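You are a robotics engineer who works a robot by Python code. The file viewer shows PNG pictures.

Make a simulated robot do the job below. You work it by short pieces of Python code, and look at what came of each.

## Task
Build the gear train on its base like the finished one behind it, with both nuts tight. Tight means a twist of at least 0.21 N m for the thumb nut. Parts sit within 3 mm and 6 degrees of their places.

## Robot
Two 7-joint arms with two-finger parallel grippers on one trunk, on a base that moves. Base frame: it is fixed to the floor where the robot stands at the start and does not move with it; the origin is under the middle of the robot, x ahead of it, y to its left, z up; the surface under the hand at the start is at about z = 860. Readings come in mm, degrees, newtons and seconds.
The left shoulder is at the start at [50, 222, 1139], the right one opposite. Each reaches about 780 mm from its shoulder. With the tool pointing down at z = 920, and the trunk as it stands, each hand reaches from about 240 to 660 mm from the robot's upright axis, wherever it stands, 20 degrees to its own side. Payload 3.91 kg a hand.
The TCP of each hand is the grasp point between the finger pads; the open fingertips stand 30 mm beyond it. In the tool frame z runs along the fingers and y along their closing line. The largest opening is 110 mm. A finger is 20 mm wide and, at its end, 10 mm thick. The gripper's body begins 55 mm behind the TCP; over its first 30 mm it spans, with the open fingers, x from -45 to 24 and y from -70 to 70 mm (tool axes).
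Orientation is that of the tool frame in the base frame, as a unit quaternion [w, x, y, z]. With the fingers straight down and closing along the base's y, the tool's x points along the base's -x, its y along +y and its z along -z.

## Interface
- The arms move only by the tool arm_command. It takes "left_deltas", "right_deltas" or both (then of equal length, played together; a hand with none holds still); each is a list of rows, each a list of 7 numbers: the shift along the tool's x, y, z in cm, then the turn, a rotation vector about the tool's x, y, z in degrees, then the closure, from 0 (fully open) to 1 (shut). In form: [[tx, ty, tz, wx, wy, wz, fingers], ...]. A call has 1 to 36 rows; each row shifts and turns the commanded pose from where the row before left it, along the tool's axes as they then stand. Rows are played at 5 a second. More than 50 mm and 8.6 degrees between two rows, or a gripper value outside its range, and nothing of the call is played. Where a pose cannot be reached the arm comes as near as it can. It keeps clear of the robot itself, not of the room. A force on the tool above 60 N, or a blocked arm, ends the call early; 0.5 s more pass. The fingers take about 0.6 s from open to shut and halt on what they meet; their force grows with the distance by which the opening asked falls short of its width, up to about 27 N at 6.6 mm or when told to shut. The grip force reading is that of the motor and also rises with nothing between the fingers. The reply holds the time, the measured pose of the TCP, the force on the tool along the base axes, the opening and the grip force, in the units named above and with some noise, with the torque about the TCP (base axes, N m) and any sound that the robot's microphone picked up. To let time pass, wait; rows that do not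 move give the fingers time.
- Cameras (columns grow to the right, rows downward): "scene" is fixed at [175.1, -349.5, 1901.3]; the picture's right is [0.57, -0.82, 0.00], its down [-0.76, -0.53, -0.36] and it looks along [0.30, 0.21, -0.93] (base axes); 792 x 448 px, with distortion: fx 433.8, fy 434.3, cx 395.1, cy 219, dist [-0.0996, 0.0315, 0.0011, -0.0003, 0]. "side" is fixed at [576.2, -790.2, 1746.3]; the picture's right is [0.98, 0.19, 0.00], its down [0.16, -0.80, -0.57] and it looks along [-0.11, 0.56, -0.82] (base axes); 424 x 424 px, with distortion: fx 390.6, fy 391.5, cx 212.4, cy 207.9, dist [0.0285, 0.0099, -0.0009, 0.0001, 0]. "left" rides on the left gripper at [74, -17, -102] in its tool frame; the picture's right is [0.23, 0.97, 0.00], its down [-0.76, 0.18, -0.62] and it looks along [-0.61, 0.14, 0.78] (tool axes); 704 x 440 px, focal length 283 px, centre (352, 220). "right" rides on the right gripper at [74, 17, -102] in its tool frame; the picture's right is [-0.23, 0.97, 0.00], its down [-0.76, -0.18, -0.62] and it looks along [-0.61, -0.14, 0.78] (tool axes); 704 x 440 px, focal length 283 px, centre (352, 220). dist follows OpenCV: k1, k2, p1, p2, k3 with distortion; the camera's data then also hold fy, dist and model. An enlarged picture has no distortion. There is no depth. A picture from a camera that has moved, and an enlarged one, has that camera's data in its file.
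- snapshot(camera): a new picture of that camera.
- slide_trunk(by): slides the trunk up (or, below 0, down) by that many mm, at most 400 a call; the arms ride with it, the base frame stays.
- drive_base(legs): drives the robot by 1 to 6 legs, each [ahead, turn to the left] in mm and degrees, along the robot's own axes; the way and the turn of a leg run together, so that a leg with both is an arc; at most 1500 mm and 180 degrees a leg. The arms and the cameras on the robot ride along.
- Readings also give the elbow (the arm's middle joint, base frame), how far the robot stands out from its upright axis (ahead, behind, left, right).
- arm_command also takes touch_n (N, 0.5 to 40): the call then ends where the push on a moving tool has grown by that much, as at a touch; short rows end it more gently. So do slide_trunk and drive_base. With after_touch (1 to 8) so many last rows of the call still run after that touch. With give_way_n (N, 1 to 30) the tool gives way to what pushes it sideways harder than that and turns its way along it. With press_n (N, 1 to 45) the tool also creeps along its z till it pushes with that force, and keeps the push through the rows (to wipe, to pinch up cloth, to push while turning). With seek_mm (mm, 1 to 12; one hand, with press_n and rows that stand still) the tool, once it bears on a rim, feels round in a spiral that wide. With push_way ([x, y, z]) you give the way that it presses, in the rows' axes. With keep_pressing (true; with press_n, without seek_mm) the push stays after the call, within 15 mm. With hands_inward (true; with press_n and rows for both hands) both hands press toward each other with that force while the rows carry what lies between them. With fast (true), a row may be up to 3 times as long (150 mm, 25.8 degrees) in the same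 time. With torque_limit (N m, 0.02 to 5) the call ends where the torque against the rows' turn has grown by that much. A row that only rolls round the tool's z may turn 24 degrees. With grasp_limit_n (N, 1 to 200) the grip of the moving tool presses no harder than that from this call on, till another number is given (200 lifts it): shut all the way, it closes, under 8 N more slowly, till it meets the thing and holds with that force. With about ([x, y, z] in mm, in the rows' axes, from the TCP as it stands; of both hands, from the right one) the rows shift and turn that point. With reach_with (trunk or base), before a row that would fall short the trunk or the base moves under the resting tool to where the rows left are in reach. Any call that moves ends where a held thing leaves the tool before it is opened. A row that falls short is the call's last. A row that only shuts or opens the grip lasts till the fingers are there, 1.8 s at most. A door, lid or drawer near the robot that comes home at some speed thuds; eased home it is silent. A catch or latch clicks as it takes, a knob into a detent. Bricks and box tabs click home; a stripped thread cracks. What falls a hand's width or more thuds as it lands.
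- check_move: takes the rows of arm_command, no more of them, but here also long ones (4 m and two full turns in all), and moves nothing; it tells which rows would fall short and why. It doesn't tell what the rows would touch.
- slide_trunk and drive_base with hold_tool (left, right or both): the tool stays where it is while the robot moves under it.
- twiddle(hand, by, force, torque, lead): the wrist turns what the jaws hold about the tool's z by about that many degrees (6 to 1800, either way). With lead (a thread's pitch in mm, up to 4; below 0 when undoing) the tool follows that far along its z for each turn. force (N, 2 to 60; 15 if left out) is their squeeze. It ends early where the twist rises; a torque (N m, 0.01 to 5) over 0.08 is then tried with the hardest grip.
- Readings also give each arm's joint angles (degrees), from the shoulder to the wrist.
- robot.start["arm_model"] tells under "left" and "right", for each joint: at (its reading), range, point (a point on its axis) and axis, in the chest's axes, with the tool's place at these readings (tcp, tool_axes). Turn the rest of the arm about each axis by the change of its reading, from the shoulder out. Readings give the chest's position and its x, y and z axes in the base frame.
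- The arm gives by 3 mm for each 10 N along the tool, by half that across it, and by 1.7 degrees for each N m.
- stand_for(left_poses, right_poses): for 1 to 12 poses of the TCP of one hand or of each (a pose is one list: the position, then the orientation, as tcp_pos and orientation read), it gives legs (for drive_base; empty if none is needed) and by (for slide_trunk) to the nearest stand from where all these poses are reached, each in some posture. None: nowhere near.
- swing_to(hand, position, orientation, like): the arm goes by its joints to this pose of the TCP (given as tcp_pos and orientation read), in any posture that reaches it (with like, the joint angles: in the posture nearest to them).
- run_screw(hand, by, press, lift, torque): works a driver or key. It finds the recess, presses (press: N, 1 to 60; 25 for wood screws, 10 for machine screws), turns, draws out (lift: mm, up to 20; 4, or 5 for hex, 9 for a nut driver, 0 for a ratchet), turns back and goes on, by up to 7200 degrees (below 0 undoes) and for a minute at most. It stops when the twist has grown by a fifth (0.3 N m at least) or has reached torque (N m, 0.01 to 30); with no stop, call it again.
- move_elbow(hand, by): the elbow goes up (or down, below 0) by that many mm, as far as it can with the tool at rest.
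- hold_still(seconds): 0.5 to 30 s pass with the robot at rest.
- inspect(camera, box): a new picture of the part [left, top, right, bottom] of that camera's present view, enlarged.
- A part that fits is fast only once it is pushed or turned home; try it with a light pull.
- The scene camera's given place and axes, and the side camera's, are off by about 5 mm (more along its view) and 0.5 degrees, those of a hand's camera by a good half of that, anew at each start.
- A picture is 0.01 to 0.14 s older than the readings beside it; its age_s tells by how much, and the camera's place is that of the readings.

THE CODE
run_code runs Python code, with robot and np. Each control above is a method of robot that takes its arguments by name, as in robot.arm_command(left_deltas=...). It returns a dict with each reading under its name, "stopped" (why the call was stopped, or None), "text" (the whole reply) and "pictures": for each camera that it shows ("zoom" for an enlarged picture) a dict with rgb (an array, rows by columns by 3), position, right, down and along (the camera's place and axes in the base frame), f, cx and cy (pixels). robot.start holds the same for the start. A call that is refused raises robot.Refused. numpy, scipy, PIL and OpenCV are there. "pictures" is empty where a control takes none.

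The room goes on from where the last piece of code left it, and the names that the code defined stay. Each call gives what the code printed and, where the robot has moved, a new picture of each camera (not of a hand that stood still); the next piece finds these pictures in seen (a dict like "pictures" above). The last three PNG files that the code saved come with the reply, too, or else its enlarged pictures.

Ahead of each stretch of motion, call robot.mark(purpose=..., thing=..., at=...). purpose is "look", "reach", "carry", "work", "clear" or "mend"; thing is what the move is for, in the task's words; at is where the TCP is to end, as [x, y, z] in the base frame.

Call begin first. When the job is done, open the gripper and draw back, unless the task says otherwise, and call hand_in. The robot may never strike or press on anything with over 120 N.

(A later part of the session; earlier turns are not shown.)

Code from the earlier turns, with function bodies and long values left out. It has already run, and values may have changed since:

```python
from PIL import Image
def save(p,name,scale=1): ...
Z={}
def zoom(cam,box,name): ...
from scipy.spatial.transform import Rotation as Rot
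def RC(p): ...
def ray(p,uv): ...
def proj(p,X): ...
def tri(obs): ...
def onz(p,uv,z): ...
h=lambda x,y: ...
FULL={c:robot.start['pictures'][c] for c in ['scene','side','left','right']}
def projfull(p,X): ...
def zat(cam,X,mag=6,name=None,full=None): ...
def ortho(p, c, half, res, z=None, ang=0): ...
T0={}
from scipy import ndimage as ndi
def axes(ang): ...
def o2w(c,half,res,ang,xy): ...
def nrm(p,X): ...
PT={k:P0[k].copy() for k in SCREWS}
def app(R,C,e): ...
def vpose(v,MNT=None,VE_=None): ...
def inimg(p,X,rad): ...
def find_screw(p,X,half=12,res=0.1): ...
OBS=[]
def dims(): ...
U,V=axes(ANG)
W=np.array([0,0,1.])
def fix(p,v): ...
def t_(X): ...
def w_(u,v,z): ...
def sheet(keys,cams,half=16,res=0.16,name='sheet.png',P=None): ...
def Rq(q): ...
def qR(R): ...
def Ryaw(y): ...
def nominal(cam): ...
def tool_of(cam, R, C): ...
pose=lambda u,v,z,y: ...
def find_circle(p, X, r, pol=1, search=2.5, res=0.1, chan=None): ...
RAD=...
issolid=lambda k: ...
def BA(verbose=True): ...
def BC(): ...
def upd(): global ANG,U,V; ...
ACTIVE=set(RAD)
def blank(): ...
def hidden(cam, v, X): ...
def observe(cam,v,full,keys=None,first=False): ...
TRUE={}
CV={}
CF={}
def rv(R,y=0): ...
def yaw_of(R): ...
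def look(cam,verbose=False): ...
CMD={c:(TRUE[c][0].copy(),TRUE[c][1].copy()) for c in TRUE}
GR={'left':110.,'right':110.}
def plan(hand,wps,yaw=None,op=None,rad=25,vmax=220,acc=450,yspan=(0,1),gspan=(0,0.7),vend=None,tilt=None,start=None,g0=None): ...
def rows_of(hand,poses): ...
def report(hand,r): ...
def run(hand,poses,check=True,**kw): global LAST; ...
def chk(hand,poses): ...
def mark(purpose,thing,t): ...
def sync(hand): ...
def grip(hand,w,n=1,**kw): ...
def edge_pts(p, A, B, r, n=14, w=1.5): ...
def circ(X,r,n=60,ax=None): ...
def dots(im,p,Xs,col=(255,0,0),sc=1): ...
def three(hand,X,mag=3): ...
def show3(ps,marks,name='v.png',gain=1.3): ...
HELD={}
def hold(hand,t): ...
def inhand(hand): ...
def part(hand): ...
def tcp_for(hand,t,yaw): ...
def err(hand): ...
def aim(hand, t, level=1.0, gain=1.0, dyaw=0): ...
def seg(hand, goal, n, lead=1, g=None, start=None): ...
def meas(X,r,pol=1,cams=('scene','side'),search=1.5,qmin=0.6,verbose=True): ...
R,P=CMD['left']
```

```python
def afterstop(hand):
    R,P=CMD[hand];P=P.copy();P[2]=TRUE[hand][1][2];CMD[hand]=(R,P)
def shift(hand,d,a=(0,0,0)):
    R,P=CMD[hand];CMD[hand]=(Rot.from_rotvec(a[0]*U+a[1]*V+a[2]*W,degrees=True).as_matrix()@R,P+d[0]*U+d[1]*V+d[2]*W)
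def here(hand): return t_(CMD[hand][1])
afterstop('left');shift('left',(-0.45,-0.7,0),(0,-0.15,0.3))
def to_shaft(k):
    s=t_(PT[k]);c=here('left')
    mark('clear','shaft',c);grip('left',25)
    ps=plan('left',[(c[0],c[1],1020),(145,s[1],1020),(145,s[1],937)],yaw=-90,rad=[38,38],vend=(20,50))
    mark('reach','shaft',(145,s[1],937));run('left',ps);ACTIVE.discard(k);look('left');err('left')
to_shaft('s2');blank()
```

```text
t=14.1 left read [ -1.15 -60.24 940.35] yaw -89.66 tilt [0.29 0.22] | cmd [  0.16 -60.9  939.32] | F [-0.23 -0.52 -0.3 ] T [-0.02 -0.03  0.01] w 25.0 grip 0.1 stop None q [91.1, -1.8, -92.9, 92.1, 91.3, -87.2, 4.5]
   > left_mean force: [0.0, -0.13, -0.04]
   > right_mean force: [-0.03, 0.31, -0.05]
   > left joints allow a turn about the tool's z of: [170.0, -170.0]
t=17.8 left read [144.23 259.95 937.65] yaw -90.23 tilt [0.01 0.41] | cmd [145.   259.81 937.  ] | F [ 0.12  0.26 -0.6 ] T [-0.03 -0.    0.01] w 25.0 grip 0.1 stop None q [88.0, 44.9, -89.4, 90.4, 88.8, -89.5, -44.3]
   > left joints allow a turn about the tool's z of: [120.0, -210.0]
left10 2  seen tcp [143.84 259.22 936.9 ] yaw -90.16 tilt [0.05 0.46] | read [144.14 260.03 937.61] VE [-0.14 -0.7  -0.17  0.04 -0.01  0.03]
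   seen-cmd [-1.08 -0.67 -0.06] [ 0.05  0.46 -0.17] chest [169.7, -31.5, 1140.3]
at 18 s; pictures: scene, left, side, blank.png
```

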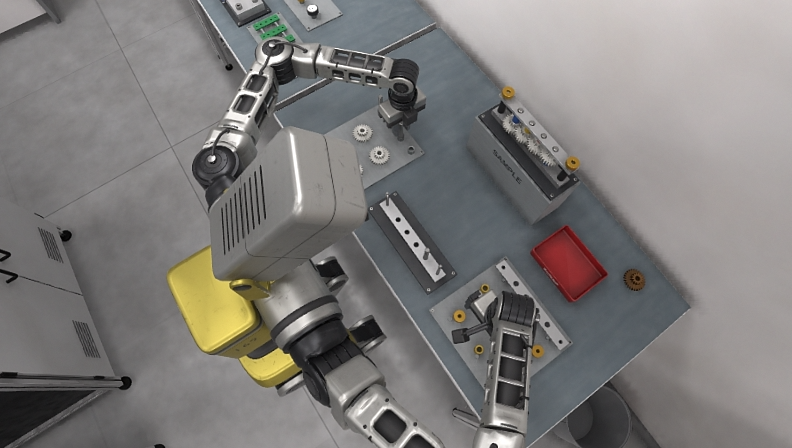

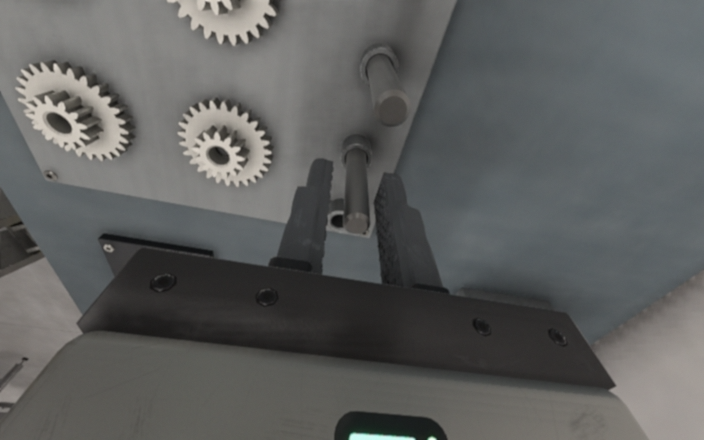

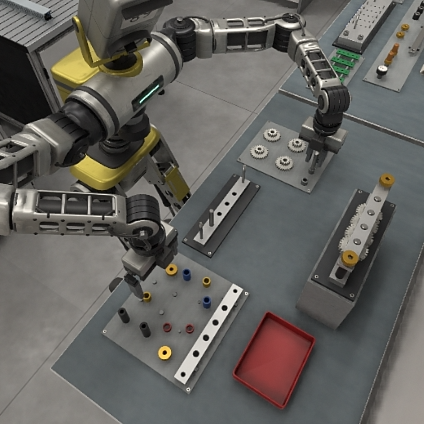

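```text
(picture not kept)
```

```python
def hold_meas(hand,ttop,r,pol,drop,search=2.0,qmin=0.45):
    # measure the held part's top circle in the hand camera at its known height; reference point is `drop` below it
    X=w_(*ttop);p=fix(zat(hand,X,4,full=CF[hand]),CV[hand]);Xc,rf,q=find_circle(p,X,r,pol,search=search)
    print('   top seen',None if Xc is None else t_(Xc),'r %.2f q %.2f'%(rf,q))
    if q<qmin:Xc=X
    Rt,Pt=TRUE[hand];a=W-Rt[:,1]*(W@Rt[:,1]);a/=np.linalg.norm(a)
    HELD[hand]=(CV[hand],t_(Xc-a*drop),np.array([a@U,a@V,a[2]]));print('   in hand',inhand(hand)[0])
def view_shaft():
    t=part('left');aw=TRUE['left'][0]@inhand('left')[1]
    show3(three('left',w_(*t)+25*W),[(circ(w_(*t)+79.3*aw,4.5,30),(255,0,0)),(circ(w_(*t)+1.5*aw,6,30),(255,0,0))]);return t
def carry_shaft(k,hv,via=None):
    s=t_(PT[k]);r=grip('left',0);assert 9<r['left_gripper_width']<13
    look('left');hold_meas('left',(145,s[1],943.3),4.5,0,79.3)
    c=here('left');g=tcp_for('left',(0,hv,886),-90)
    ps=plan('left',[(c[0],c[1],1000)]+([via] if via else [])+[(g[0],g[1],1000),g],yaw=-90,rad=[40,60,30] if via else [40,30],vend=(12,35))
    mark('carry','shaft',g-[0,0,20]);run('left',ps);look('left');err('left');return view_shaft()
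ACTIVE.discard('h3')
t=carry_shaft('s2',-19.8)
```

```text
t=18.4 left read [144.53 259.86 937.71] yaw -90.22 tilt [0.13 0.19] | cmd [144.92 259.89 936.96] | F [1.1  1.06 0.8 ] T [ 0.02 -0.02  0.01] w 11.2 grip 27.0 stop None q [88.0, 44.9, -89.4, 90.5, 88.7, -89.4, -44.3]
   > left_mean force: [0.71, 0.25, 0.18]
   > right_mean force: [0.07, 0.2, 0.01]
   > left joints allow a turn about the tool's z of: [120.0, -210.0]
left11 2  seen tcp [144.26 259.07 937.06] yaw -90.16 tilt [0.05 0.34] | read [144.48 259.92 937.67] VE [-0.05 -0.6  -0.16  0.03 -0.01  0.03]
   top seen [144.53 259.82 943.3 ] r 4.51 q 0.76
   in hand [ 0.68  0.23 73.06]
t=21.7 left read [ -1.48 -18.35 958.57] yaw -90.21 tilt [0.13 0.19] | cmd [ -0.23 -20.48 959.06] | F [ 1.07 -0.56 -1.8 ] T [ 0.   -0.01 -0.03] w 11.2 grip 27.3 stop None q [91.4, 6.1, -90.1, 100.4, 91.6, -89.8, 4.4]
   > left joints allow a turn about the tool's z of: [170.0, -170.0]
left12 2  seen tcp [ -1.52 -20.19 958.63] yaw -90.09 tilt [0.13 0.19] | read [ -1.4  -18.29 958.57] VE [ 0.97 -0.42 -0.57  0.02  0.04  0.02]
   seen-cmd [-1.37  0.23 -0.42] [ 0.13  0.19 -0.09] chest [169.9, -32.0, 1141.6]
   part at [ -1.55 -19.36 885.58] lean [ 0.19 -0.07]
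at 22 s; pictures: scene, left, side, v.png
```

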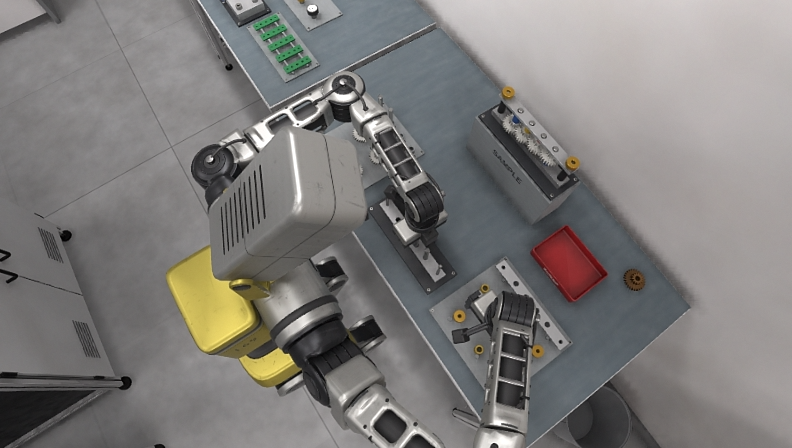

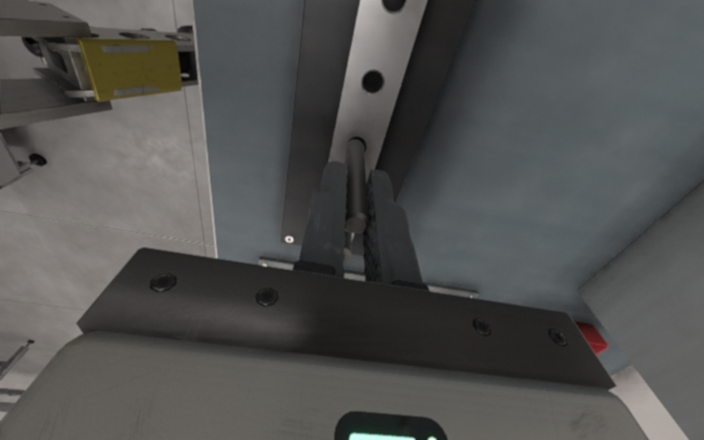

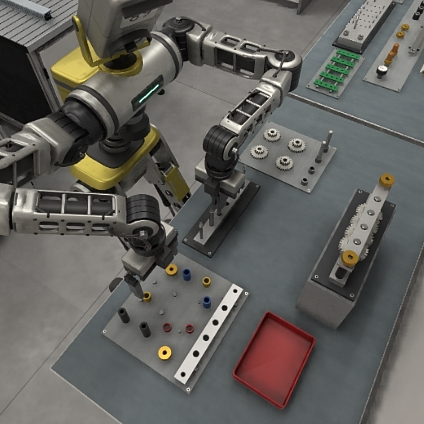

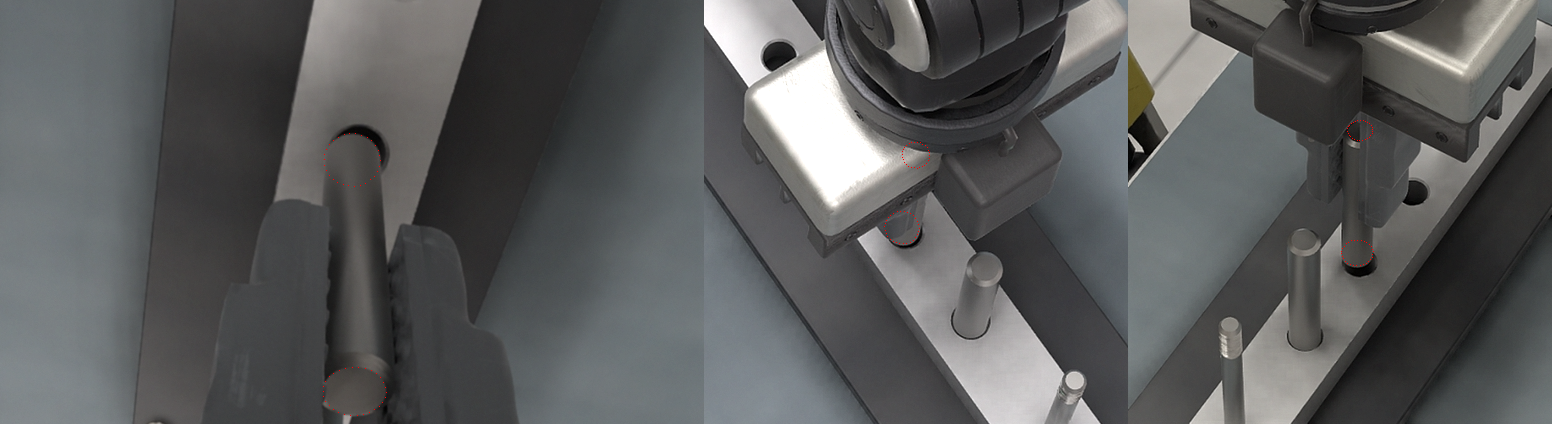

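```python
def insert(hand,t,zend,gain=0.55,step=3.5,first=1.5,touch=10,**kw):
    z0=part(hand)[2];R,P=aim(hand,(t[0],t[1],z0-first),gain=gain,level=0.6,**kw)
    n=int(np.ceil((z0-first-zend)/step));ps=[(R,P,GR[hand])]+[(R,P-W*(z0-first-zend)*i/n,GR[hand]) for i in range(1,n+1)]
    r=run(hand,ps,touch_n=touch);look(hand)
    if r['stopped']:afterstop(hand)
    err(hand);return part(hand)
mark('work','shaft',tcp_for('left',(0,-19.8,866),-90))
t=insert('left',(0,-19.8),863.5);blank()
```

```text
part at [ -1.55 -19.36 885.58] lean [ 0.19 -0.07]
t=23.3 left read [ -0.38 -19.29 940.47] yaw -90.21 tilt [0.13 0.19] | cmd [  0.61 -20.63 936.97] | F [0.23 0.52 5.5 ] T [ 0.06  0.03 -0.01] w 11.2 grip 27.3 stop None q [89.5, 6.1, -91.8, 100.0, 89.4, -88.3, 4.1]
   > left joints allow a turn about the tool's z of: [170.0, -170.0]
left13 2  seen tcp [ -0.01 -20.03 939.48] yaw -90.11 tilt [-0.02  0.17] | read [ -0.3  -19.26 940.47] VE [ 1.   -0.13 -0.4  -0.    0.04  0.01]
   seen-cmd [-0.7   0.57  2.5 ] [ 0.02  0.29 -0.11] chest [169.7, -31.8, 1141.6]
   part at [ -0.02 -19.39 866.42] lean [0.17 0.07]
at 23 s; pictures: scene, left, side, blank.png
```

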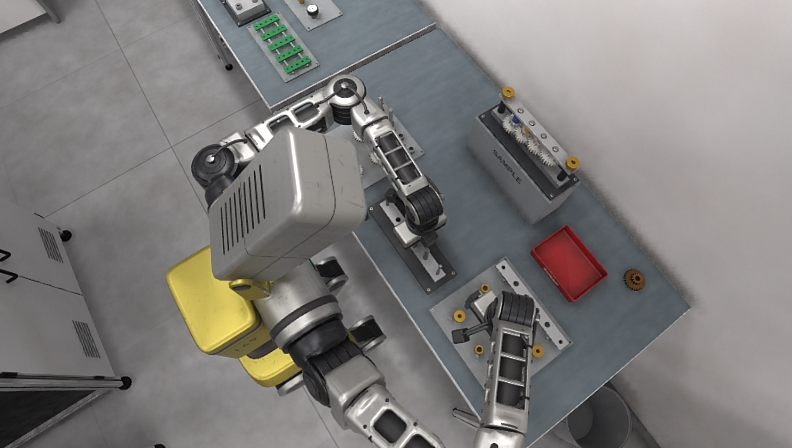

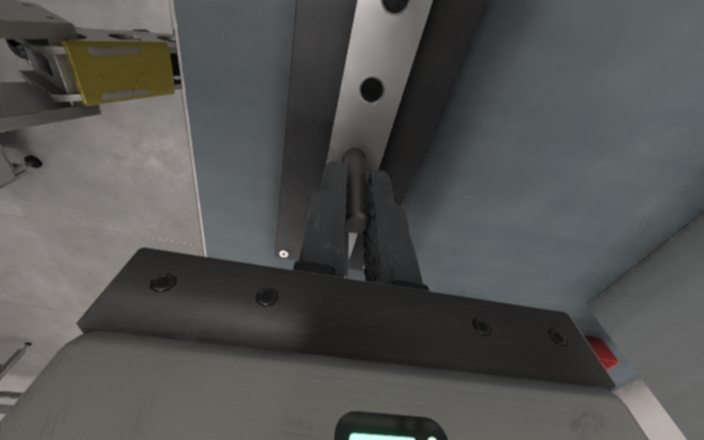

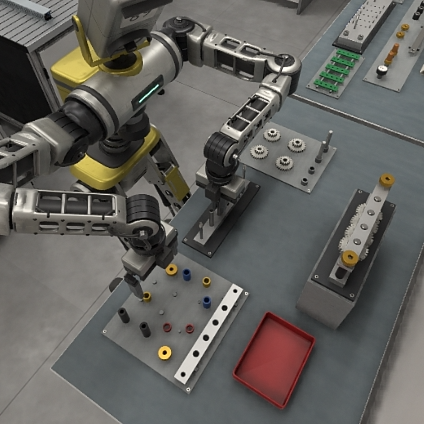

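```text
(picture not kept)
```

```python
def add_feature(k,t,r):
    PT[k]=w_(*t);RAD[k]=r;ACTIVE.add(k)
    got=[observe(c,c,FULL[c],[k]) for c in('scene','side')]
    if all(got): BA(False);print('   feature',k,t_(PT[k]))
    else:
        OBS[:]=[o for o in OBS if o[1]!=k];ACTIVE.discard(k);print('   no feature',k,got)
shift('left',(-0.8,0,0))
to_shaft('s3')
assert np.abs(t_(TRUE['left'][1])-here('left')).max()<2.5
add_feature('sh4',(0,-59.4,945.4),4.5);add_feature('sh3',(0,-19.8,945.4),4.5)
ACTIVE.discard('h2')
t=carry_shaft('s3',19.8)
```

```text
t=24.3 left read [ -0.3  -19.26 940.47] yaw -90.20 tilt [0.13 0.19] | cmd [ -0.11 -20.6  936.97] | F [-0.26  0.12 -0.3 ] T [-0.03  0.06  0.01] w 25.2 grip 0.2 stop None q [89.5, 6.1, -91.8, 100.1, 89.4, -88.4, 4.1]
   > left_mean force: [0.2, 0.06, -0.11]
   > right_mean force: [0.53, -0.06, -0.16]
   > left joints allow a turn about the tool's z of: [170.0, -170.0]
t=28.1 left read [147.44 310.18 936.87] yaw -90.20 tilt [0.13 0.19] | cmd [145.   309.97 937.  ] | F [0.27 0.42 0.6 ] T [0.02 0.02 0.  ] w 25.2 grip 0.1 stop None q [86.3, 50.5, -87.3, 88.9, 87.7, -90.0, -51.5]
   > left joints allow a turn about the tool's z of: [120.0, -220.0]
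left14 3  seen tcp [146.36 309.93 938.04] yaw -90.08 tilt [0.04 0.32] | read [147.43 310.21 936.82] VE [ 0.07 -0.57  0.12  0.   -0.    0.01]
   seen-cmd [ 1.38 -0.07  1.08] [ 0.04  0.32 -0.08] chest [170.0, -31.9, 1142.1]
   feature sh4 [ -0.04 -59.5  945.5 ]
   feature sh3 [  0.08 -19.7  945.36]
t=28.6 left read [147.2  309.69 937.02] yaw -90.20 tilt [0.07 0.51] | cmd [144.98 310.   936.95] | F [-2.45  0.25  1.  ] T [-0.01  0.18  0.  ] w 11.3 grip 27.0 stop None q [86.3, 50.3, -87.3, 88.6, 87.9, -90.3, -51.6]
   > left_mean force: [-1.61, 0.26, 0.55]
   > right_mean force: [0.22, 0.08, 0.18]
   > left joints allow a turn about the tool's z of: [120.0, -220.0]
left15 3  seen tcp [146.1  309.36 938.11] yaw -90.10 tilt [0.09 0.52] | read [147.21 309.7  937.02] VE [ 0.16 -0.07 -0.26 -0.01 -0.   -0.01]
   top seen [146.6  309.54 943.3 ] r 4.53 q 0.78
   in hand [ 0.06  0.45 74.11]
t=32.0 left read [  0.41  20.71 960.12] yaw -90.20 tilt [0.22 0.12] | cmd [ -0.45  19.74 960.11] | F [-0.12 -0.26 -0.1 ] T [-0.02  0.    0.01] w 11.2 grip 26.9 stop None q [90.2, 13.8, -88.6, 107.1, 90.7, -91.3, 3.5]
   > left joints allow a turn about the tool's z of: [170.0, -170.0]
left16 1  seen tcp [  0.02  19.64 958.64] yaw -90.10 tilt [0.02 0.11] | read [  0.41  20.66 960.15] VE [-0.13  0.68  0.34 -0.04 -0.01 -0.  ]
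   seen-cmd [ 0.47 -0.05 -1.49] [ 0.02  0.11 -0.1 ] chest [170.0, -32.0, 1141.3]
   part at [  0.33  19.72 884.52] lean [0.11 0.07]
at 32 s; pictures: scene, left, side, v.png
```

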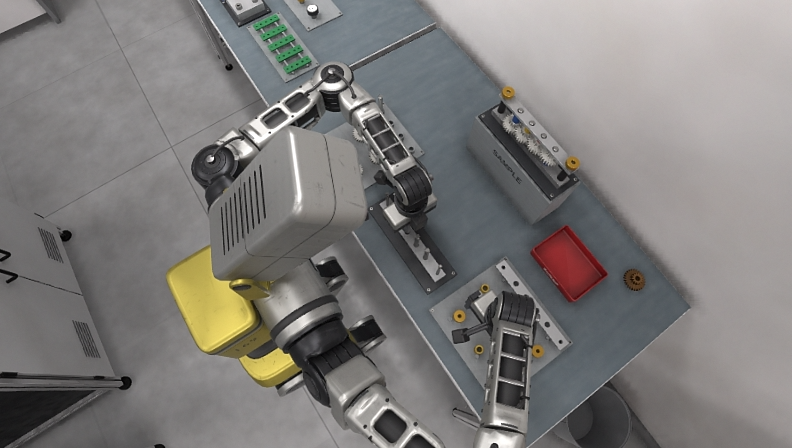

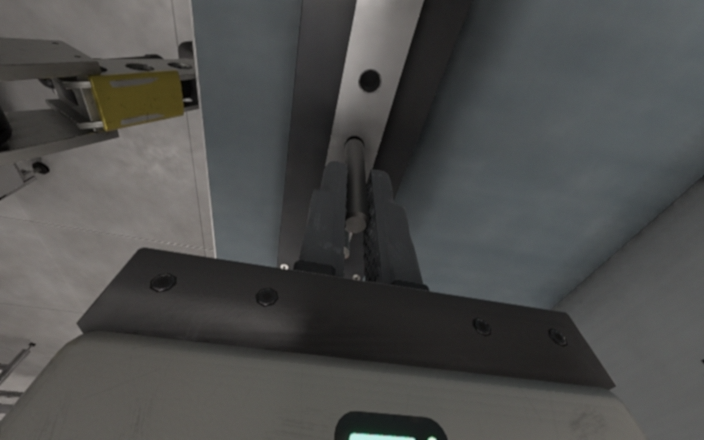

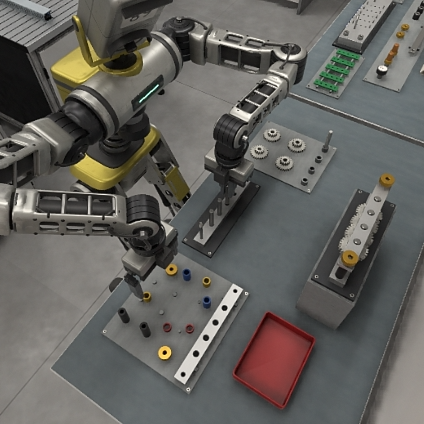

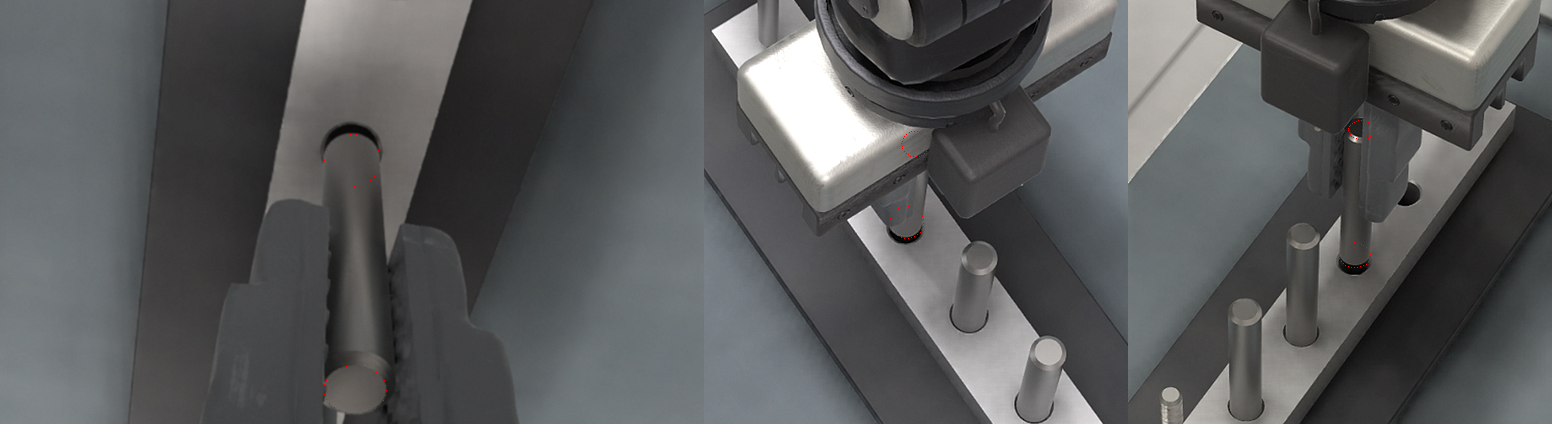

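```python
mark('work','shaft',tcp_for('left',(0,19.8,866),-90))
t=insert('left',(0,19.5),864.0);blank()
```

```text
part at [  0.33  19.72 884.52] lean [0.11 0.07]
t=33.9 left read [ -0.15  20.45 940.45] yaw -90.20 tilt [0.22 0.12] | cmd [ -0.68  19.54 939.61] | F [-0.42 -0.59 -0.6 ] T [-0.01 -0.   -0.02] w 11.2 grip 26.5 stop None q [88.2, 13.8, -90.4, 107.0, 88.3, -89.8, 3.4]
   > left joints allow a turn about the tool's z of: [170.0, -170.0]
left17 1  seen tcp [ -0.13  19.75 941.32] yaw -90.15 tilt [0.09 0.1 ] | read [ -0.19  20.48 940.43] VE [-0.67 -0.49 -0.18  0.02 -0.03 -0.01]
   seen-cmd [0.59 0.18 1.73] [ 0.05  0.17 -0.15] chest [170.0, -32.0, 1141.3]
   part at [  0.19  19.92 867.2 ] lean [0.1 0. ]
at 34 s; pictures: scene, left, side, blank.png
```

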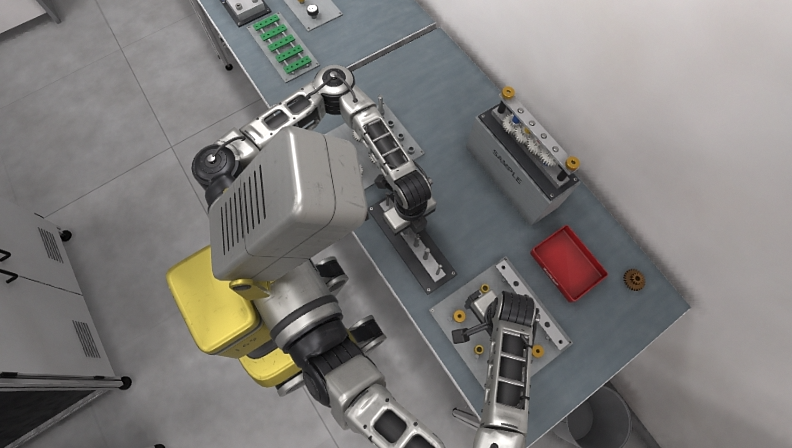

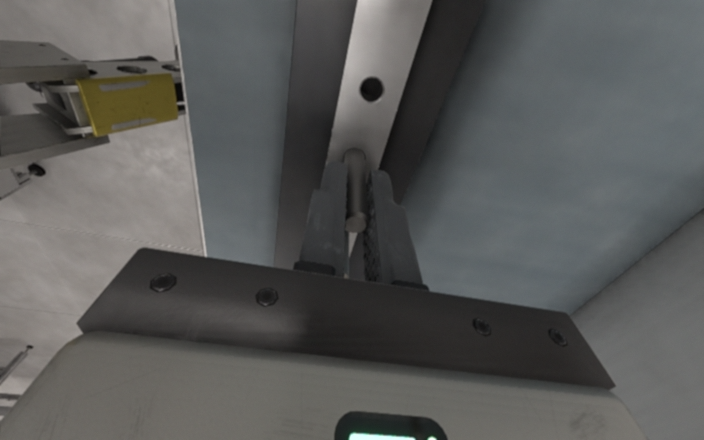

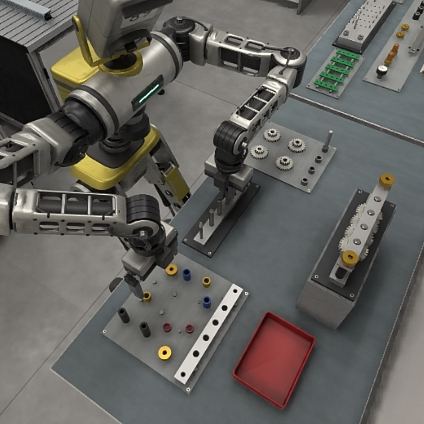

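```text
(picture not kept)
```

```python
shift('left',(0.6,0,0.5))
to_shaft('s4')
assert np.abs(t_(TRUE['left'][1])-here('left')).max()<2.5
add_feature('sh2',(0,19.8,945.4),4.5)
ACTIVE.discard('h1')
t=carry_shaft('s4',59.4,via=(62,75,1000))
```

```text
t=34.5 left read [ -0.16  20.38 940.13] yaw -90.20 tilt [0.22 0.12] | cmd [ -0.12  19.56 940.09] | F [ 1.12  0.42 -0.9 ] T [-0.02 -0.01  0.  ] w 25.1 grip 0.0 stop None q [88.2, 13.8, -90.4, 107.0, 88.2, -89.8, 3.4]
   > left_mean force: [-0.23, 0.02, -0.17]
   > right_mean force: [0.02, 0.15, 0.34]
   > left joints allow a turn about the tool's z of: [170.0, -170.0]
t=38.3 left read [146.54 361.62 938.23] yaw -90.20 tilt [0.22 0.12] | cmd [145.   359.77 937.  ] | F [ 0.2  -0.25  0.  ] T [-0.03 -0.01  0.03] w 25.1 grip 0.1 stop None q [85.5, 55.7, -86.0, 86.6, 87.4, -90.2, -59.0]
   > left joints allow a turn about the tool's z of: [110.0, -230.0]
left18 2  seen tcp [145.9  359.76 938.43] yaw -90.09 tilt [0.19 0.15] | read [146.54 361.62 938.21] VE [ 0.07 -0.21  0.09  0.01  0.02 -0.03]
   seen-cmd [ 0.9  -0.02  1.45] [ 0.19  0.15 -0.09] chest [169.9, -32.0, 1141.7]
   feature sh2 [  0.08  19.89 945.35]
t=38.9 left read [146.28 361.74 938.11] yaw -90.20 tilt [0.13 0.19] | cmd [145.01 359.78 936.98] | F [-0.09 -0.04 -0.5 ] T [-0.01 -0.   -0.03] w 11.1 grip 26.8 stop None q [85.4, 55.7, -86.0, 86.6, 87.4, -90.3, -59.0]
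   > left_mean force: [-0.38, 0.28, 0.2]
   > right_mean force: [-0.09, -0.21, 0.24]
   > left joints allow a turn about the tool's z of: [110.0, -230.0]
left19 2  seen tcp [145.56 359.91 938.29] yaw -90.11 tilt [0.2  0.18] | read [146.29 361.75 938.1 ] VE [ 0.07 -0.21  0.09  0.01  0.01 -0.03]
   top seen [145.97 359.47 943.3 ] r 4.54 q 0.78
   in hand [-0.69  0.39 74.29]
t=42.3 left read [ -0.34  61.28 961.7 ] yaw -90.20 tilt [0.22 0.12] | cmd [ -0.39  60.09 960.29] | F [-0.08  0.5  -0.1 ] T [-0.03  0.02  0.03] w 11.1 grip 27.2 stop None q [88.1, 21.8, -87.1, 113.3, 89.4, -92.8, 1.6]
   > left joints allow a turn about the tool's z of: [170.0, -170.0]
left20 1  seen tcp [ -0.82  60.48 961.31] yaw -90.11 tilt [-0.08  0.06] | read [ -0.31  61.24 961.72] VE [ 0.39  0.82  0.39 -0.05  0.01  0.02]
   seen-cmd [-0.45  0.43  1.  ] [-0.08  0.06 -0.12] chest [169.3, -32.5, 1145.6]
   part at [ -0.5   59.68 887.01] lean [0.06 0.28]
at 42 s; pictures: scene, left, side, v.png
```

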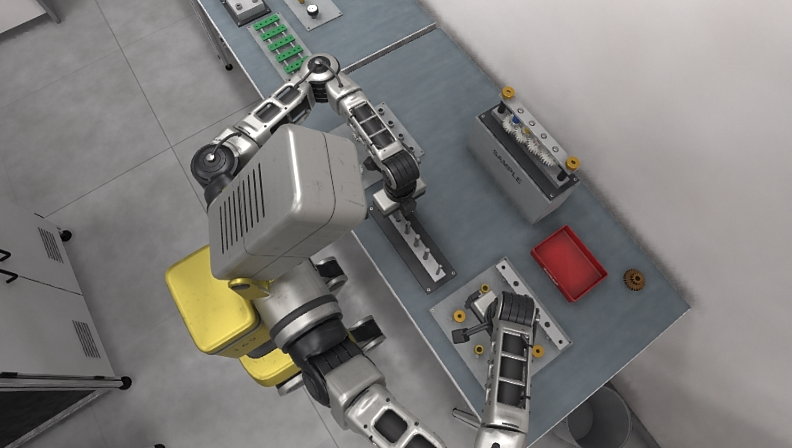

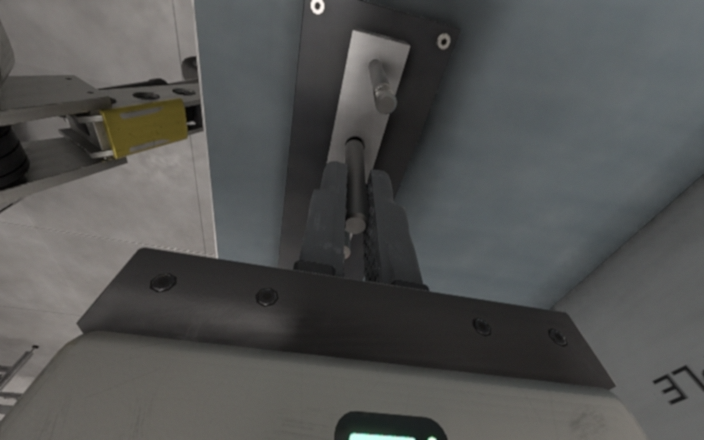

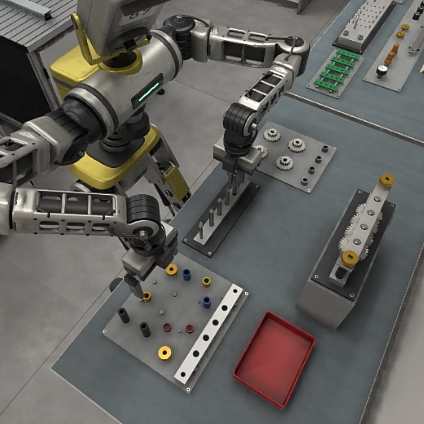

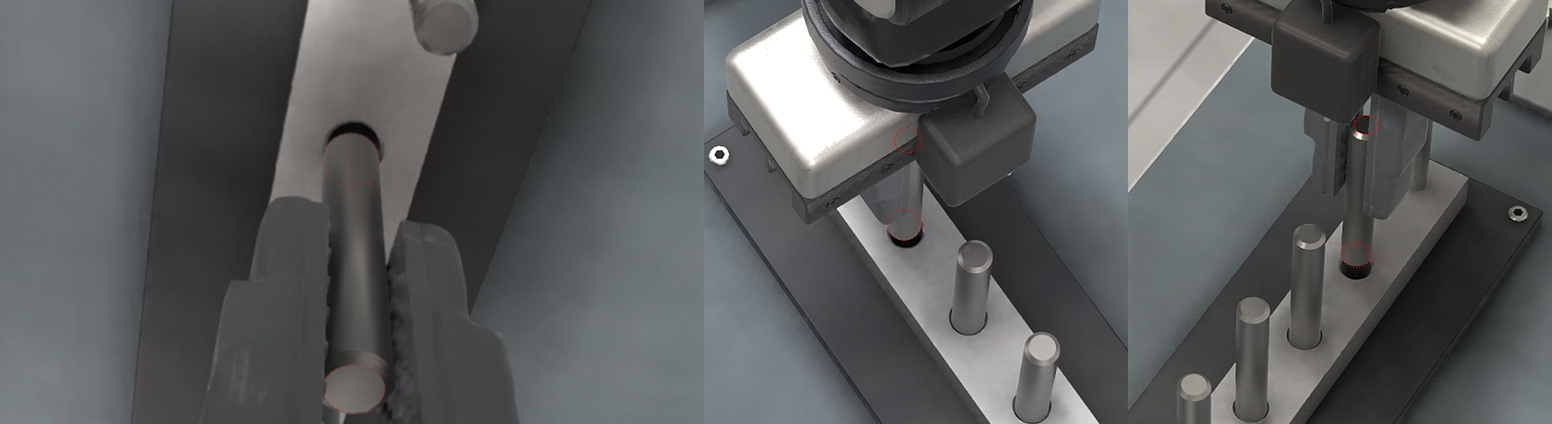

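```python
_fs=find_screw
def find_screw(p,X,half=12,res=0.1):
    a,q=_fs(p,X,half,res);return a,q+0.05
mark('work','shaft',tcp_for('left',(0,59.4,866),-90))
t=insert('left',(0,59.4),864.0)
def gear_phase(p,c,z,r0,r1,N,mask=None):
    th=np.radians(np.arange(0,360,0.5));rr=np.linspace(r0,r1,6)
    X=w_(c[0],c[1],z)+rr[:,None,None]*(np.cos(th)[:,None]*V-np.sin(th)[:,None]*U)   # angle 0 at +v, ccw from above
    uv=proj(p,X)-.5;g=ndi.map_coordinates(p['rgb'].astype(np.float32).mean(2),[uv[...,1],uv[...,0]],order=1).mean(0)
    g=g-ndi.uniform_filter1d(g,int(720/N),mode='wrap')
    if mask is not None:g=g*mask(np.degrees(th))
    F=(g*np.exp(1j*N*th)).mean();return np.degrees(np.angle(F))/N,abs(F)
for c in('side','scene'):
    p=fix(T0[c,'gB'],c);tb=t_(PT['gB'])
    print(c,[(z,round(gear_phase(p,tb,z,25.5,27.5,26)[1],1)) for z in range(869,877)])
for g in'ABCD':
    tb=t_(PT['g'+g]);p=fix(T0['left','g'+g],'left0');print(g,tb,gear_phase(p,tb,872,25.5,27.5,26),gear_phase(p,tb,884,12.5,14.5,13))
blank()
```

```text
part at [ -0.5   59.68 887.01] lean [0.06 0.28]
t=44.2 left read [ -0.49  60.31 939.42] yaw -90.20 tilt [0.22 0.12] | cmd [ -0.12  59.77 937.29] | F [-0.89  0.09  5.2 ] T [ 0.06  0.06 -0.02] w 11.1 grip 27.0 stop None q [85.9, 21.7, -89.0, 112.9, 86.4, -91.1, 1.4]
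   > left joints allow a turn about the tool's z of: [170.0, -170.0]
left21 1  seen tcp [ -0.35  59.63 940.72] yaw -90.05 tilt [0.08 0.08] | read [ -0.46  60.31 939.43] VE [ 0.73  0.19 -0.14 -0.    0.03  0.02]
   seen-cmd [-0.28 -0.14  3.41] [-0.08  0.12 -0.06] chest [168.9, -32.3, 1145.7]
   part at [ -0.06  59.05 866.42] lean [0.08 0.11]
side [(869, np.float64(10.4)), (870, np.float64(3.3)), (871, np.float64(21.6)), (872, np.float64(31.5)), (873, np.float64(25.2)), (874, np.float64(8.5)), (875, np.float64(7.6)), (876, np.float64(12.1))]
scene [(869, np.float64(11.7)), (870, np.float64(23.3)), (871, np.float64(31.8)), (872, np.float64(34.8)), (873, np.float64(31.0)), (874, np.float64(21.8)), (875, np.float64(10.3)), (876, np.float64(1.3))]
A [-19.99 244.86 883.16] (np.float64(0.015031203979338428), np.float64(27.97074059436441)) (np.float64(-0.004827022168629204), np.float64(20.227958178870903))
B [ 64.96 244.82 883.12] (np.float64(-0.011184708841023759), np.float64(28.64107302996006)) (np.float64(0.06494980149167738), np.float64(21.207789329146433))
C [-20.01 330.74 882.03] (np.float64(0.1242566969696237), np.float64(25.347547827258612)) (np.float64(1.1467354094124977), np.float64(19.547134364476882))
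D [ 64.92 329.77 883.17] (np.float64(0.056072116618067755), np.float64(28.876900752176343)) (np.float64(-0.44285510918927184), np.float64(22.326648560559164))
at 44 s; pictures: scene, left, side, blank.png
```

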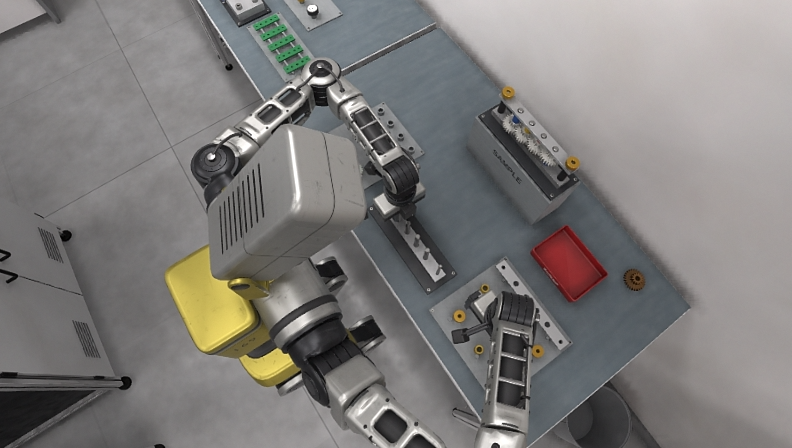

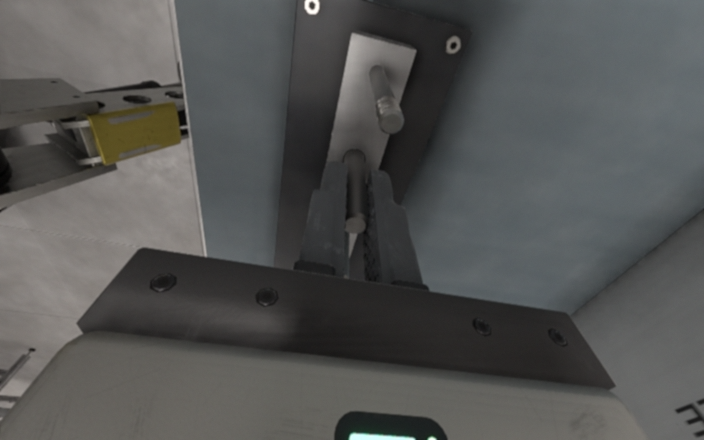

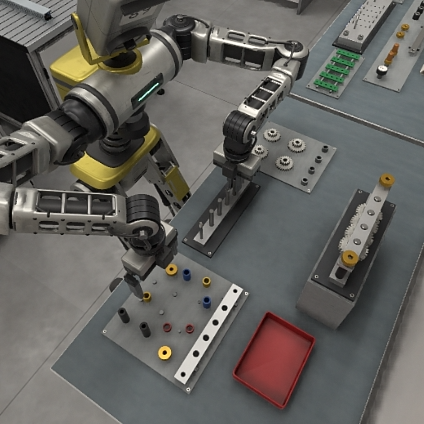

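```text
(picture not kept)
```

```python
c=here('left');mark('clear','shaft',c);grip('left',25)
ps=plan('left',[(c[0],c[1],1018),(-20,245,1018),(-20,245,908)],yaw=-90,op=67,rad=[36,60],gspan=(50,-60),vend=(15,50))
mark('reach','gear',(-20,245,896));run('left',ps);look('left');err('left')
add_feature('sh1',(0,59.4,945.4),4.5)
ims=[]
for i,vv in enumerate((59.4,19.8,-19.8,-59.4)):
    p=fix(zat('scene',w_(320,vv,1050+5*i),10),'scene');m=lambda a:(a>60)&(a<130)
    res=[(z-150,)+tuple(np.round(gear_phase(p,(329.9,vv),z,25.5,27.5,26,m),1)) for z in np.arange(1034+10*i,1047+10*i,1.)]
    print(i+1,[(float(a),float(b),float(c_)) for a,b,c_ in res])
    im=p['rgb'].copy();dots(im,p,[w_(329.9-28*np.sin(a),vv+28*np.cos(a),1039.9+10*i)+d*U for a in np.arange(26)*2*np.pi/26 for d in(0,.25,-.25)]);ims.append(im)
Image.fromarray(np.vstack([np.hstack(ims[:2]),np.hstack(ims[2:])])).save('v.png')
```

```text
t=45.2 left read [ -0.46  60.31 939.43] yaw -90.20 tilt [0.22 0.12] | cmd [ -0.08  59.77 937.3 ] | F [ 0.74 -0.26  0.1 ] T [-0.03 -0.03 -0.02] w 25.0 grip 0.0 stop None q [85.9, 21.7, -89.0, 113.0, 86.4, -91.1, 1.4]
   > left_mean force: [-0.04, 0.13, 0.3]
   > right_mean force: [0.14, -0.09, -0.4]
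   > left joints allow a turn about the tool's z of: [170.0, -170.0]
t=48.3 left read [-19.05 247.24 909.13] yaw -90.20 tilt [0.04 0.25] | cmd [-20. 245. 908.] | F [-0.92  0.72  0.7 ] T [-0.01  0.02 -0.01] w 67.6 grip 0.0 stop None q [77.0, 61.1, -85.0, 130.7, 81.3, -89.4, -20.4]
   > left joints allow a turn about the tool's z of: [150.0, -190.0]
left22 3  seen tcp [-18.91 244.63 908.8 ] yaw -90.04 tilt [0.09 0.25] | read [-19.05 247.26 909.09] VE [ 0.03 -0.73 -0.07  0.05 -0.01  0.05]
   seen-cmd [ 1.09 -0.39  0.84] [ 0.09  0.25 -0.04] chest [168.9, -32.2, 1141.0]
   feature sh1 [ -0.04  59.26 945.39]
1 [(884.0, 0.0, 3.7), (885.0, 0.1, 3.2), (886.0, -0.2, 2.9), (887.0, -0.5, 3.1), (888.0, -0.5, 3.9), (889.0, -0.2, 4.8), (890.0, 0.3, 5.4), (891.0, 0.8, 5.2), (892.0, 1.5, 4.6), (893.0, 2.4, 3.5), (894.0, 3.8, 2.3), (895.0, 5.5, 1.6), (896.0, -6.8, 1.3)]
2 [(894.0, -0.3, 4.0), (895.0, -0.2, 3.9), (896.0, -0.3, 3.4), (897.0, -0.5, 3.4), (898.0, -0.5, 3.8), (899.0, -0.3, 4.4), (900.0, 0.0, 5.0), (901.0, 0.4, 4.9), (902.0, 0.9, 4.3), (903.0, 1.6, 3.2), (904.0, 2.6, 1.8), (905.0, 4.5, 1.0), (906.0, 6.5, 0.9)]
3 [(904.0, -0.1, 4.6), (905.0, 0.0, 4.2), (906.0, -0.1, 3.7), (907.0, -0.3, 3.5), (908.0, -0.4, 3.7), (909.0, -0.2, 4.2), (910.0, 0.1, 4.5), (911.0, 0.4, 4.4), (912.0, 0.8, 3.9), (913.0, 1.4, 3.0), (914.0, 2.4, 1.7), (915.0, 4.1, 0.8), (916.0, 6.2, 0.7)]
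4 [(914.0, 0.0, 5.2), (915.0, 0.1, 4.7), (916.0, 0.0, 3.9), (917.0, -0.2, 3.5), (918.0, -0.3, 3.6), (919.0, -0.2, 4.1), (920.0, 0.0, 4.5), (921.0, 0.3, 4.4), (922.0, 0.7, 3.8), (923.0, 1.2, 2.9), (924.0, 2.0, 1.5), (925.0, 3.6, 0.7), (926.0, 6.0, 0.5)]
at 48 s; pictures: scene, left, side, v.png
```

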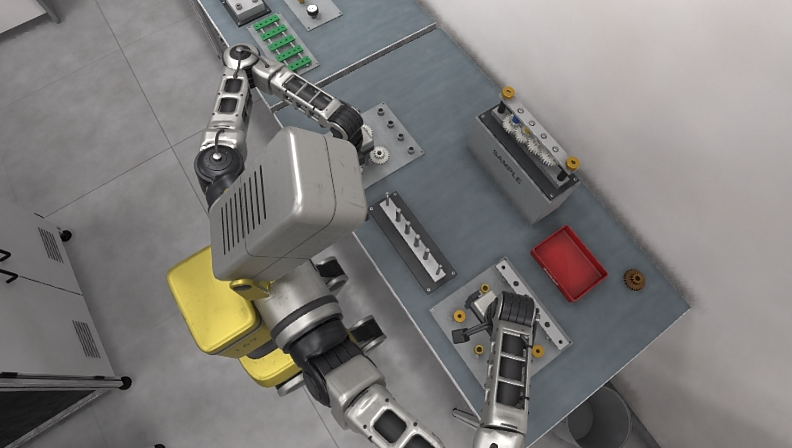

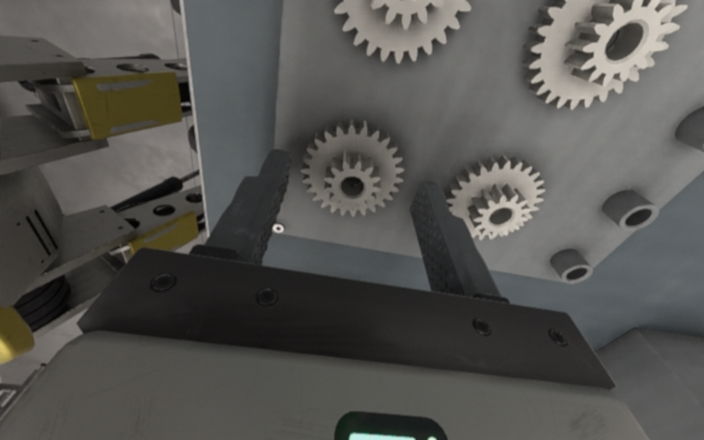

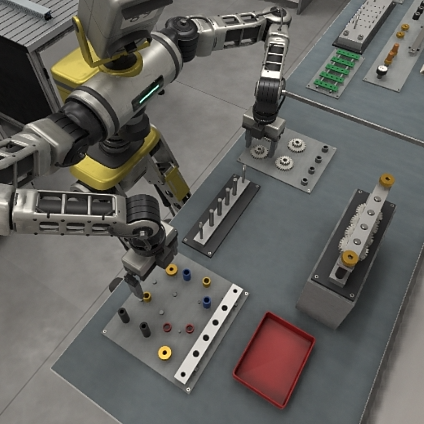

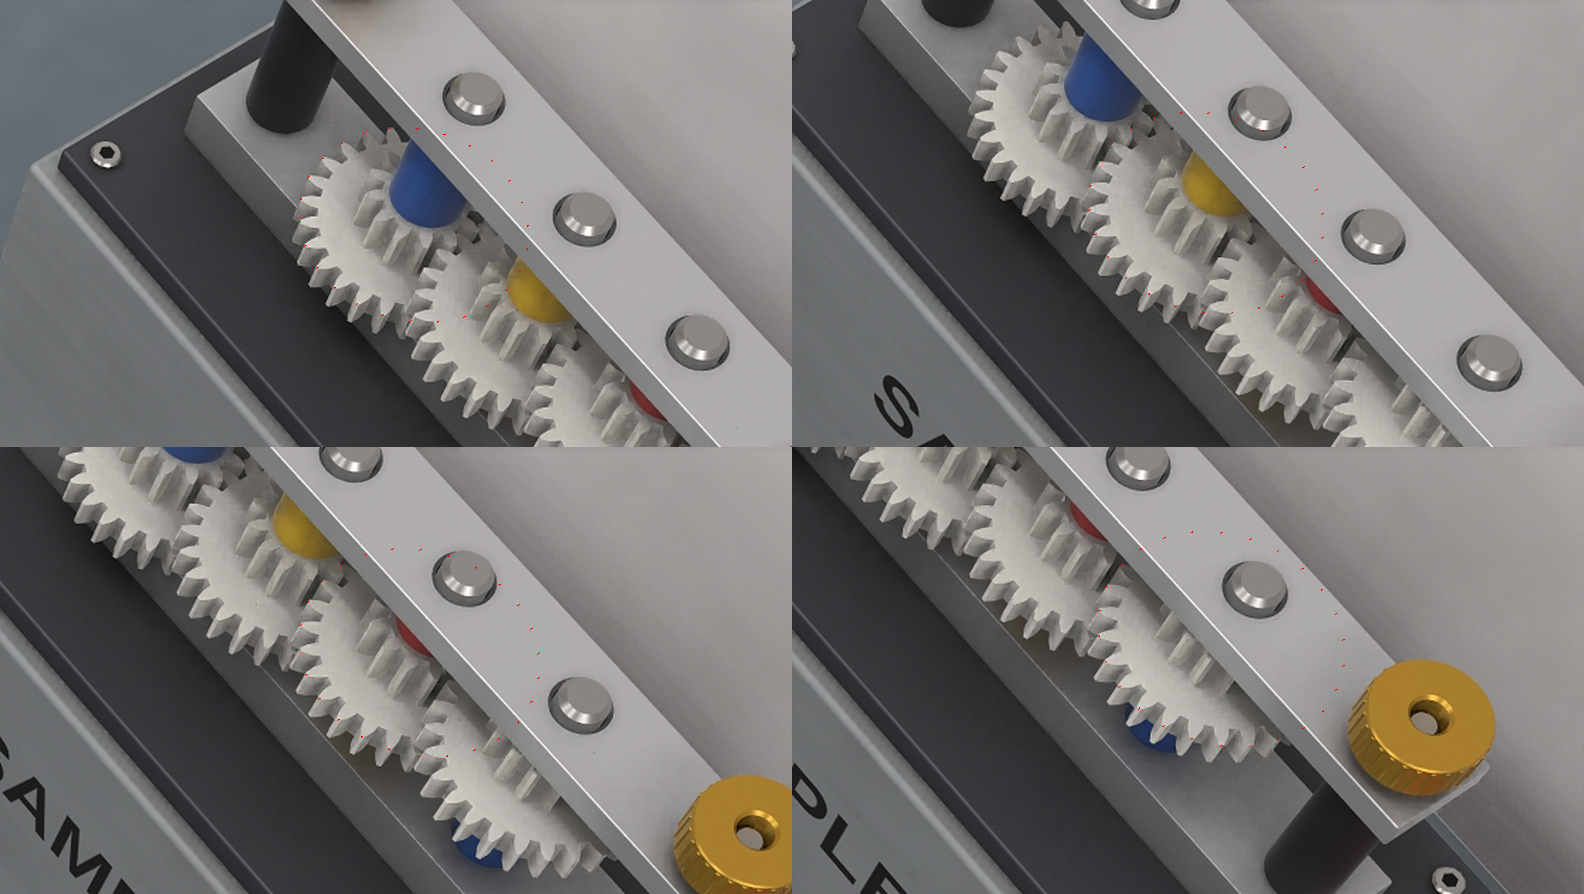

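```python
pf=fix(Z['f'],'side')
PEGS=[(t_(onz(pf,h(*uv),w_(0,0,868)[2]))[:2],r) for uv,r in[((365,111),5.5),((296,201),5.5),((223,296),5.5),((408,268),5.5),((336,369),5.5),((541,312),3.5),((434,471),3.5)]]
print(PEGS)
TRAY={k:(t_(PT[k])[:2],r,top) for k,r,top in[('blueA',9.5,894),('blueB',9.5,894),('yelA',9.5,884),('yelB',9.5,884),('redA',9.5,874),('redB',9.5,874),('postA',9,915),('postB',9,915),('nutA',14.5,880),('nutB',14.5,880)]}
def clear(k,yaw,op,ztip,gone=()):
    c=TRAY[k][0];a=np.radians(yaw);ex=np.array([np.cos(a),np.sin(a)]);ey=np.array([-np.sin(a),np.cos(a)])
    obs=[(p,r,868) for p,r in PEGS]+[v for kk,v in TRAY.items() if kk!=k and kk not in gone]
    if 'bar' not in gone: obs+=[(np.array([145,vv]),14,880) for vv in range(-402,-185,4)]+[(np.array([129,vv]),4,872) for vv in(-214,-374)]
    best=99
    for p,r,top in obs:
        if top<ztip-1.5:continue
        d=p-c;x,y=abs(d@ex),abs(d@ey);th=10 if top<ztip+20 else 17
        best=min(best,np.hypot(max(x-10,0),max(op/2-y,y-op/2-th,0))-r)
    return round(float(best),1)
for k,zt in[('redA',865.5),('redB',865.5),('yelA',871),('yelB',871),('blueA',874),('blueB',874),('postA',890),('postB',890),('nutA',871),('nutB',871)]:
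    print(k,TRAY[k][0],[(y,clear(k,y,2*TRAY[k][1]+10,zt)) for y in range(0,151,15)])
```

```text
[(array([ -35.98, -211.07]), 5.5), (array([ -35.93, -263.09]), 5.5), (array([ -35.94, -315.16]), 5.5), (array([  24.21, -262.61]), 5.5), (array([  24.52, -315.6 ]), 5.5), (array([  84.03, -248.85]), 3.5), (array([  84.15, -329.17]), 3.5)]
redA [  57.21 -338.21] [(0, 13.5), (15, 11.3), (30, 7.9), (45, 9.1), (60, 7.8), (75, 2.2), (90, -1.1), (105, 0.4), (120, -0.1), (135, -0.7), (150, 4.8)]
redB [ 101.36 -313.49] [(0, 3.7), (15, 7.8), (30, 8.7), (45, 5.3), (60, 3.4), (75, 3.4), (90, 2.2), (105, -2.8), (120, -3.5), (135, -3.5), (150, -3.5)]
yelA [  74.67 -201.2 ] [(0, 12.6), (15, 9.5), (30, 11.0), (45, 10.0), (60, 10.7), (75, 9.5), (90, 8.7), (105, 9.8), (120, 8.3), (135, 11.3), (150, 18.3)]
yelB [ -23.86 -306.01] [(0, 25.4), (15, 25.2), (30, 29.1), (45, 35.9), (60, 40.0), (75, 43.2), (90, 47.0), (105, 41.8), (120, 33.9), (135, 27.7), (150, 24.8)]
blueA [  24.98 -211.91] [(0, 16.3), (15, 18.1), (30, 13.9), (45, 9.1), (60, 3.2), (75, -0.1), (90, 1.0), (105, 1.6), (120, -0.2), (135, 1.4), (150, 6.5)]
blueB [ 103.12 -244.81] [(0, 17.1), (15, 11.9), (30, 7.0), (45, 3.5), (60, 1.7), (75, 1.6), (90, 3.4), (105, 1.7), (120, 1.7), (135, 3.5), (150, 7.0)]
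postA [ -34.89 -371.86] [(0, 42.6), (15, 38.7), (30, 32.8), (45, 25.2), (60, 19.7), (75, 18.2), (90, 19.7), (105, 18.2), (120, 19.7), (135, 25.1), (150, 32.7)]
postB [  24.84 -371.73] [(0, 42.6), (15, 38.7), (30, 32.8), (45, 25.2), (60, 19.7), (75, 18.2), (90, 19.7), (105, 18.2), (120, 19.7), (135, 25.1), (150, 32.7)]
nutA [ -15.03 -219.39] [(0, 22.8), (15, 25.2), (30, 19.5), (45, 14.1), (60, 7.0), (75, -1.9), (90, -6.0), (105, -5.4), (120, -5.5), (135, 3.5), (150, 11.4)]
nutB [  88.43 -385.1 ] [(0, 17.9), (15, 15.7), (30, 17.2), (45, 14.7), (60, 12.0), (75, 9.1), (90, 7.1), (105, 8.6), (120, 7.2), (135, 8.9), (150, 15.6)]
at 48 s; pictures: none, as the robot has not moved
```

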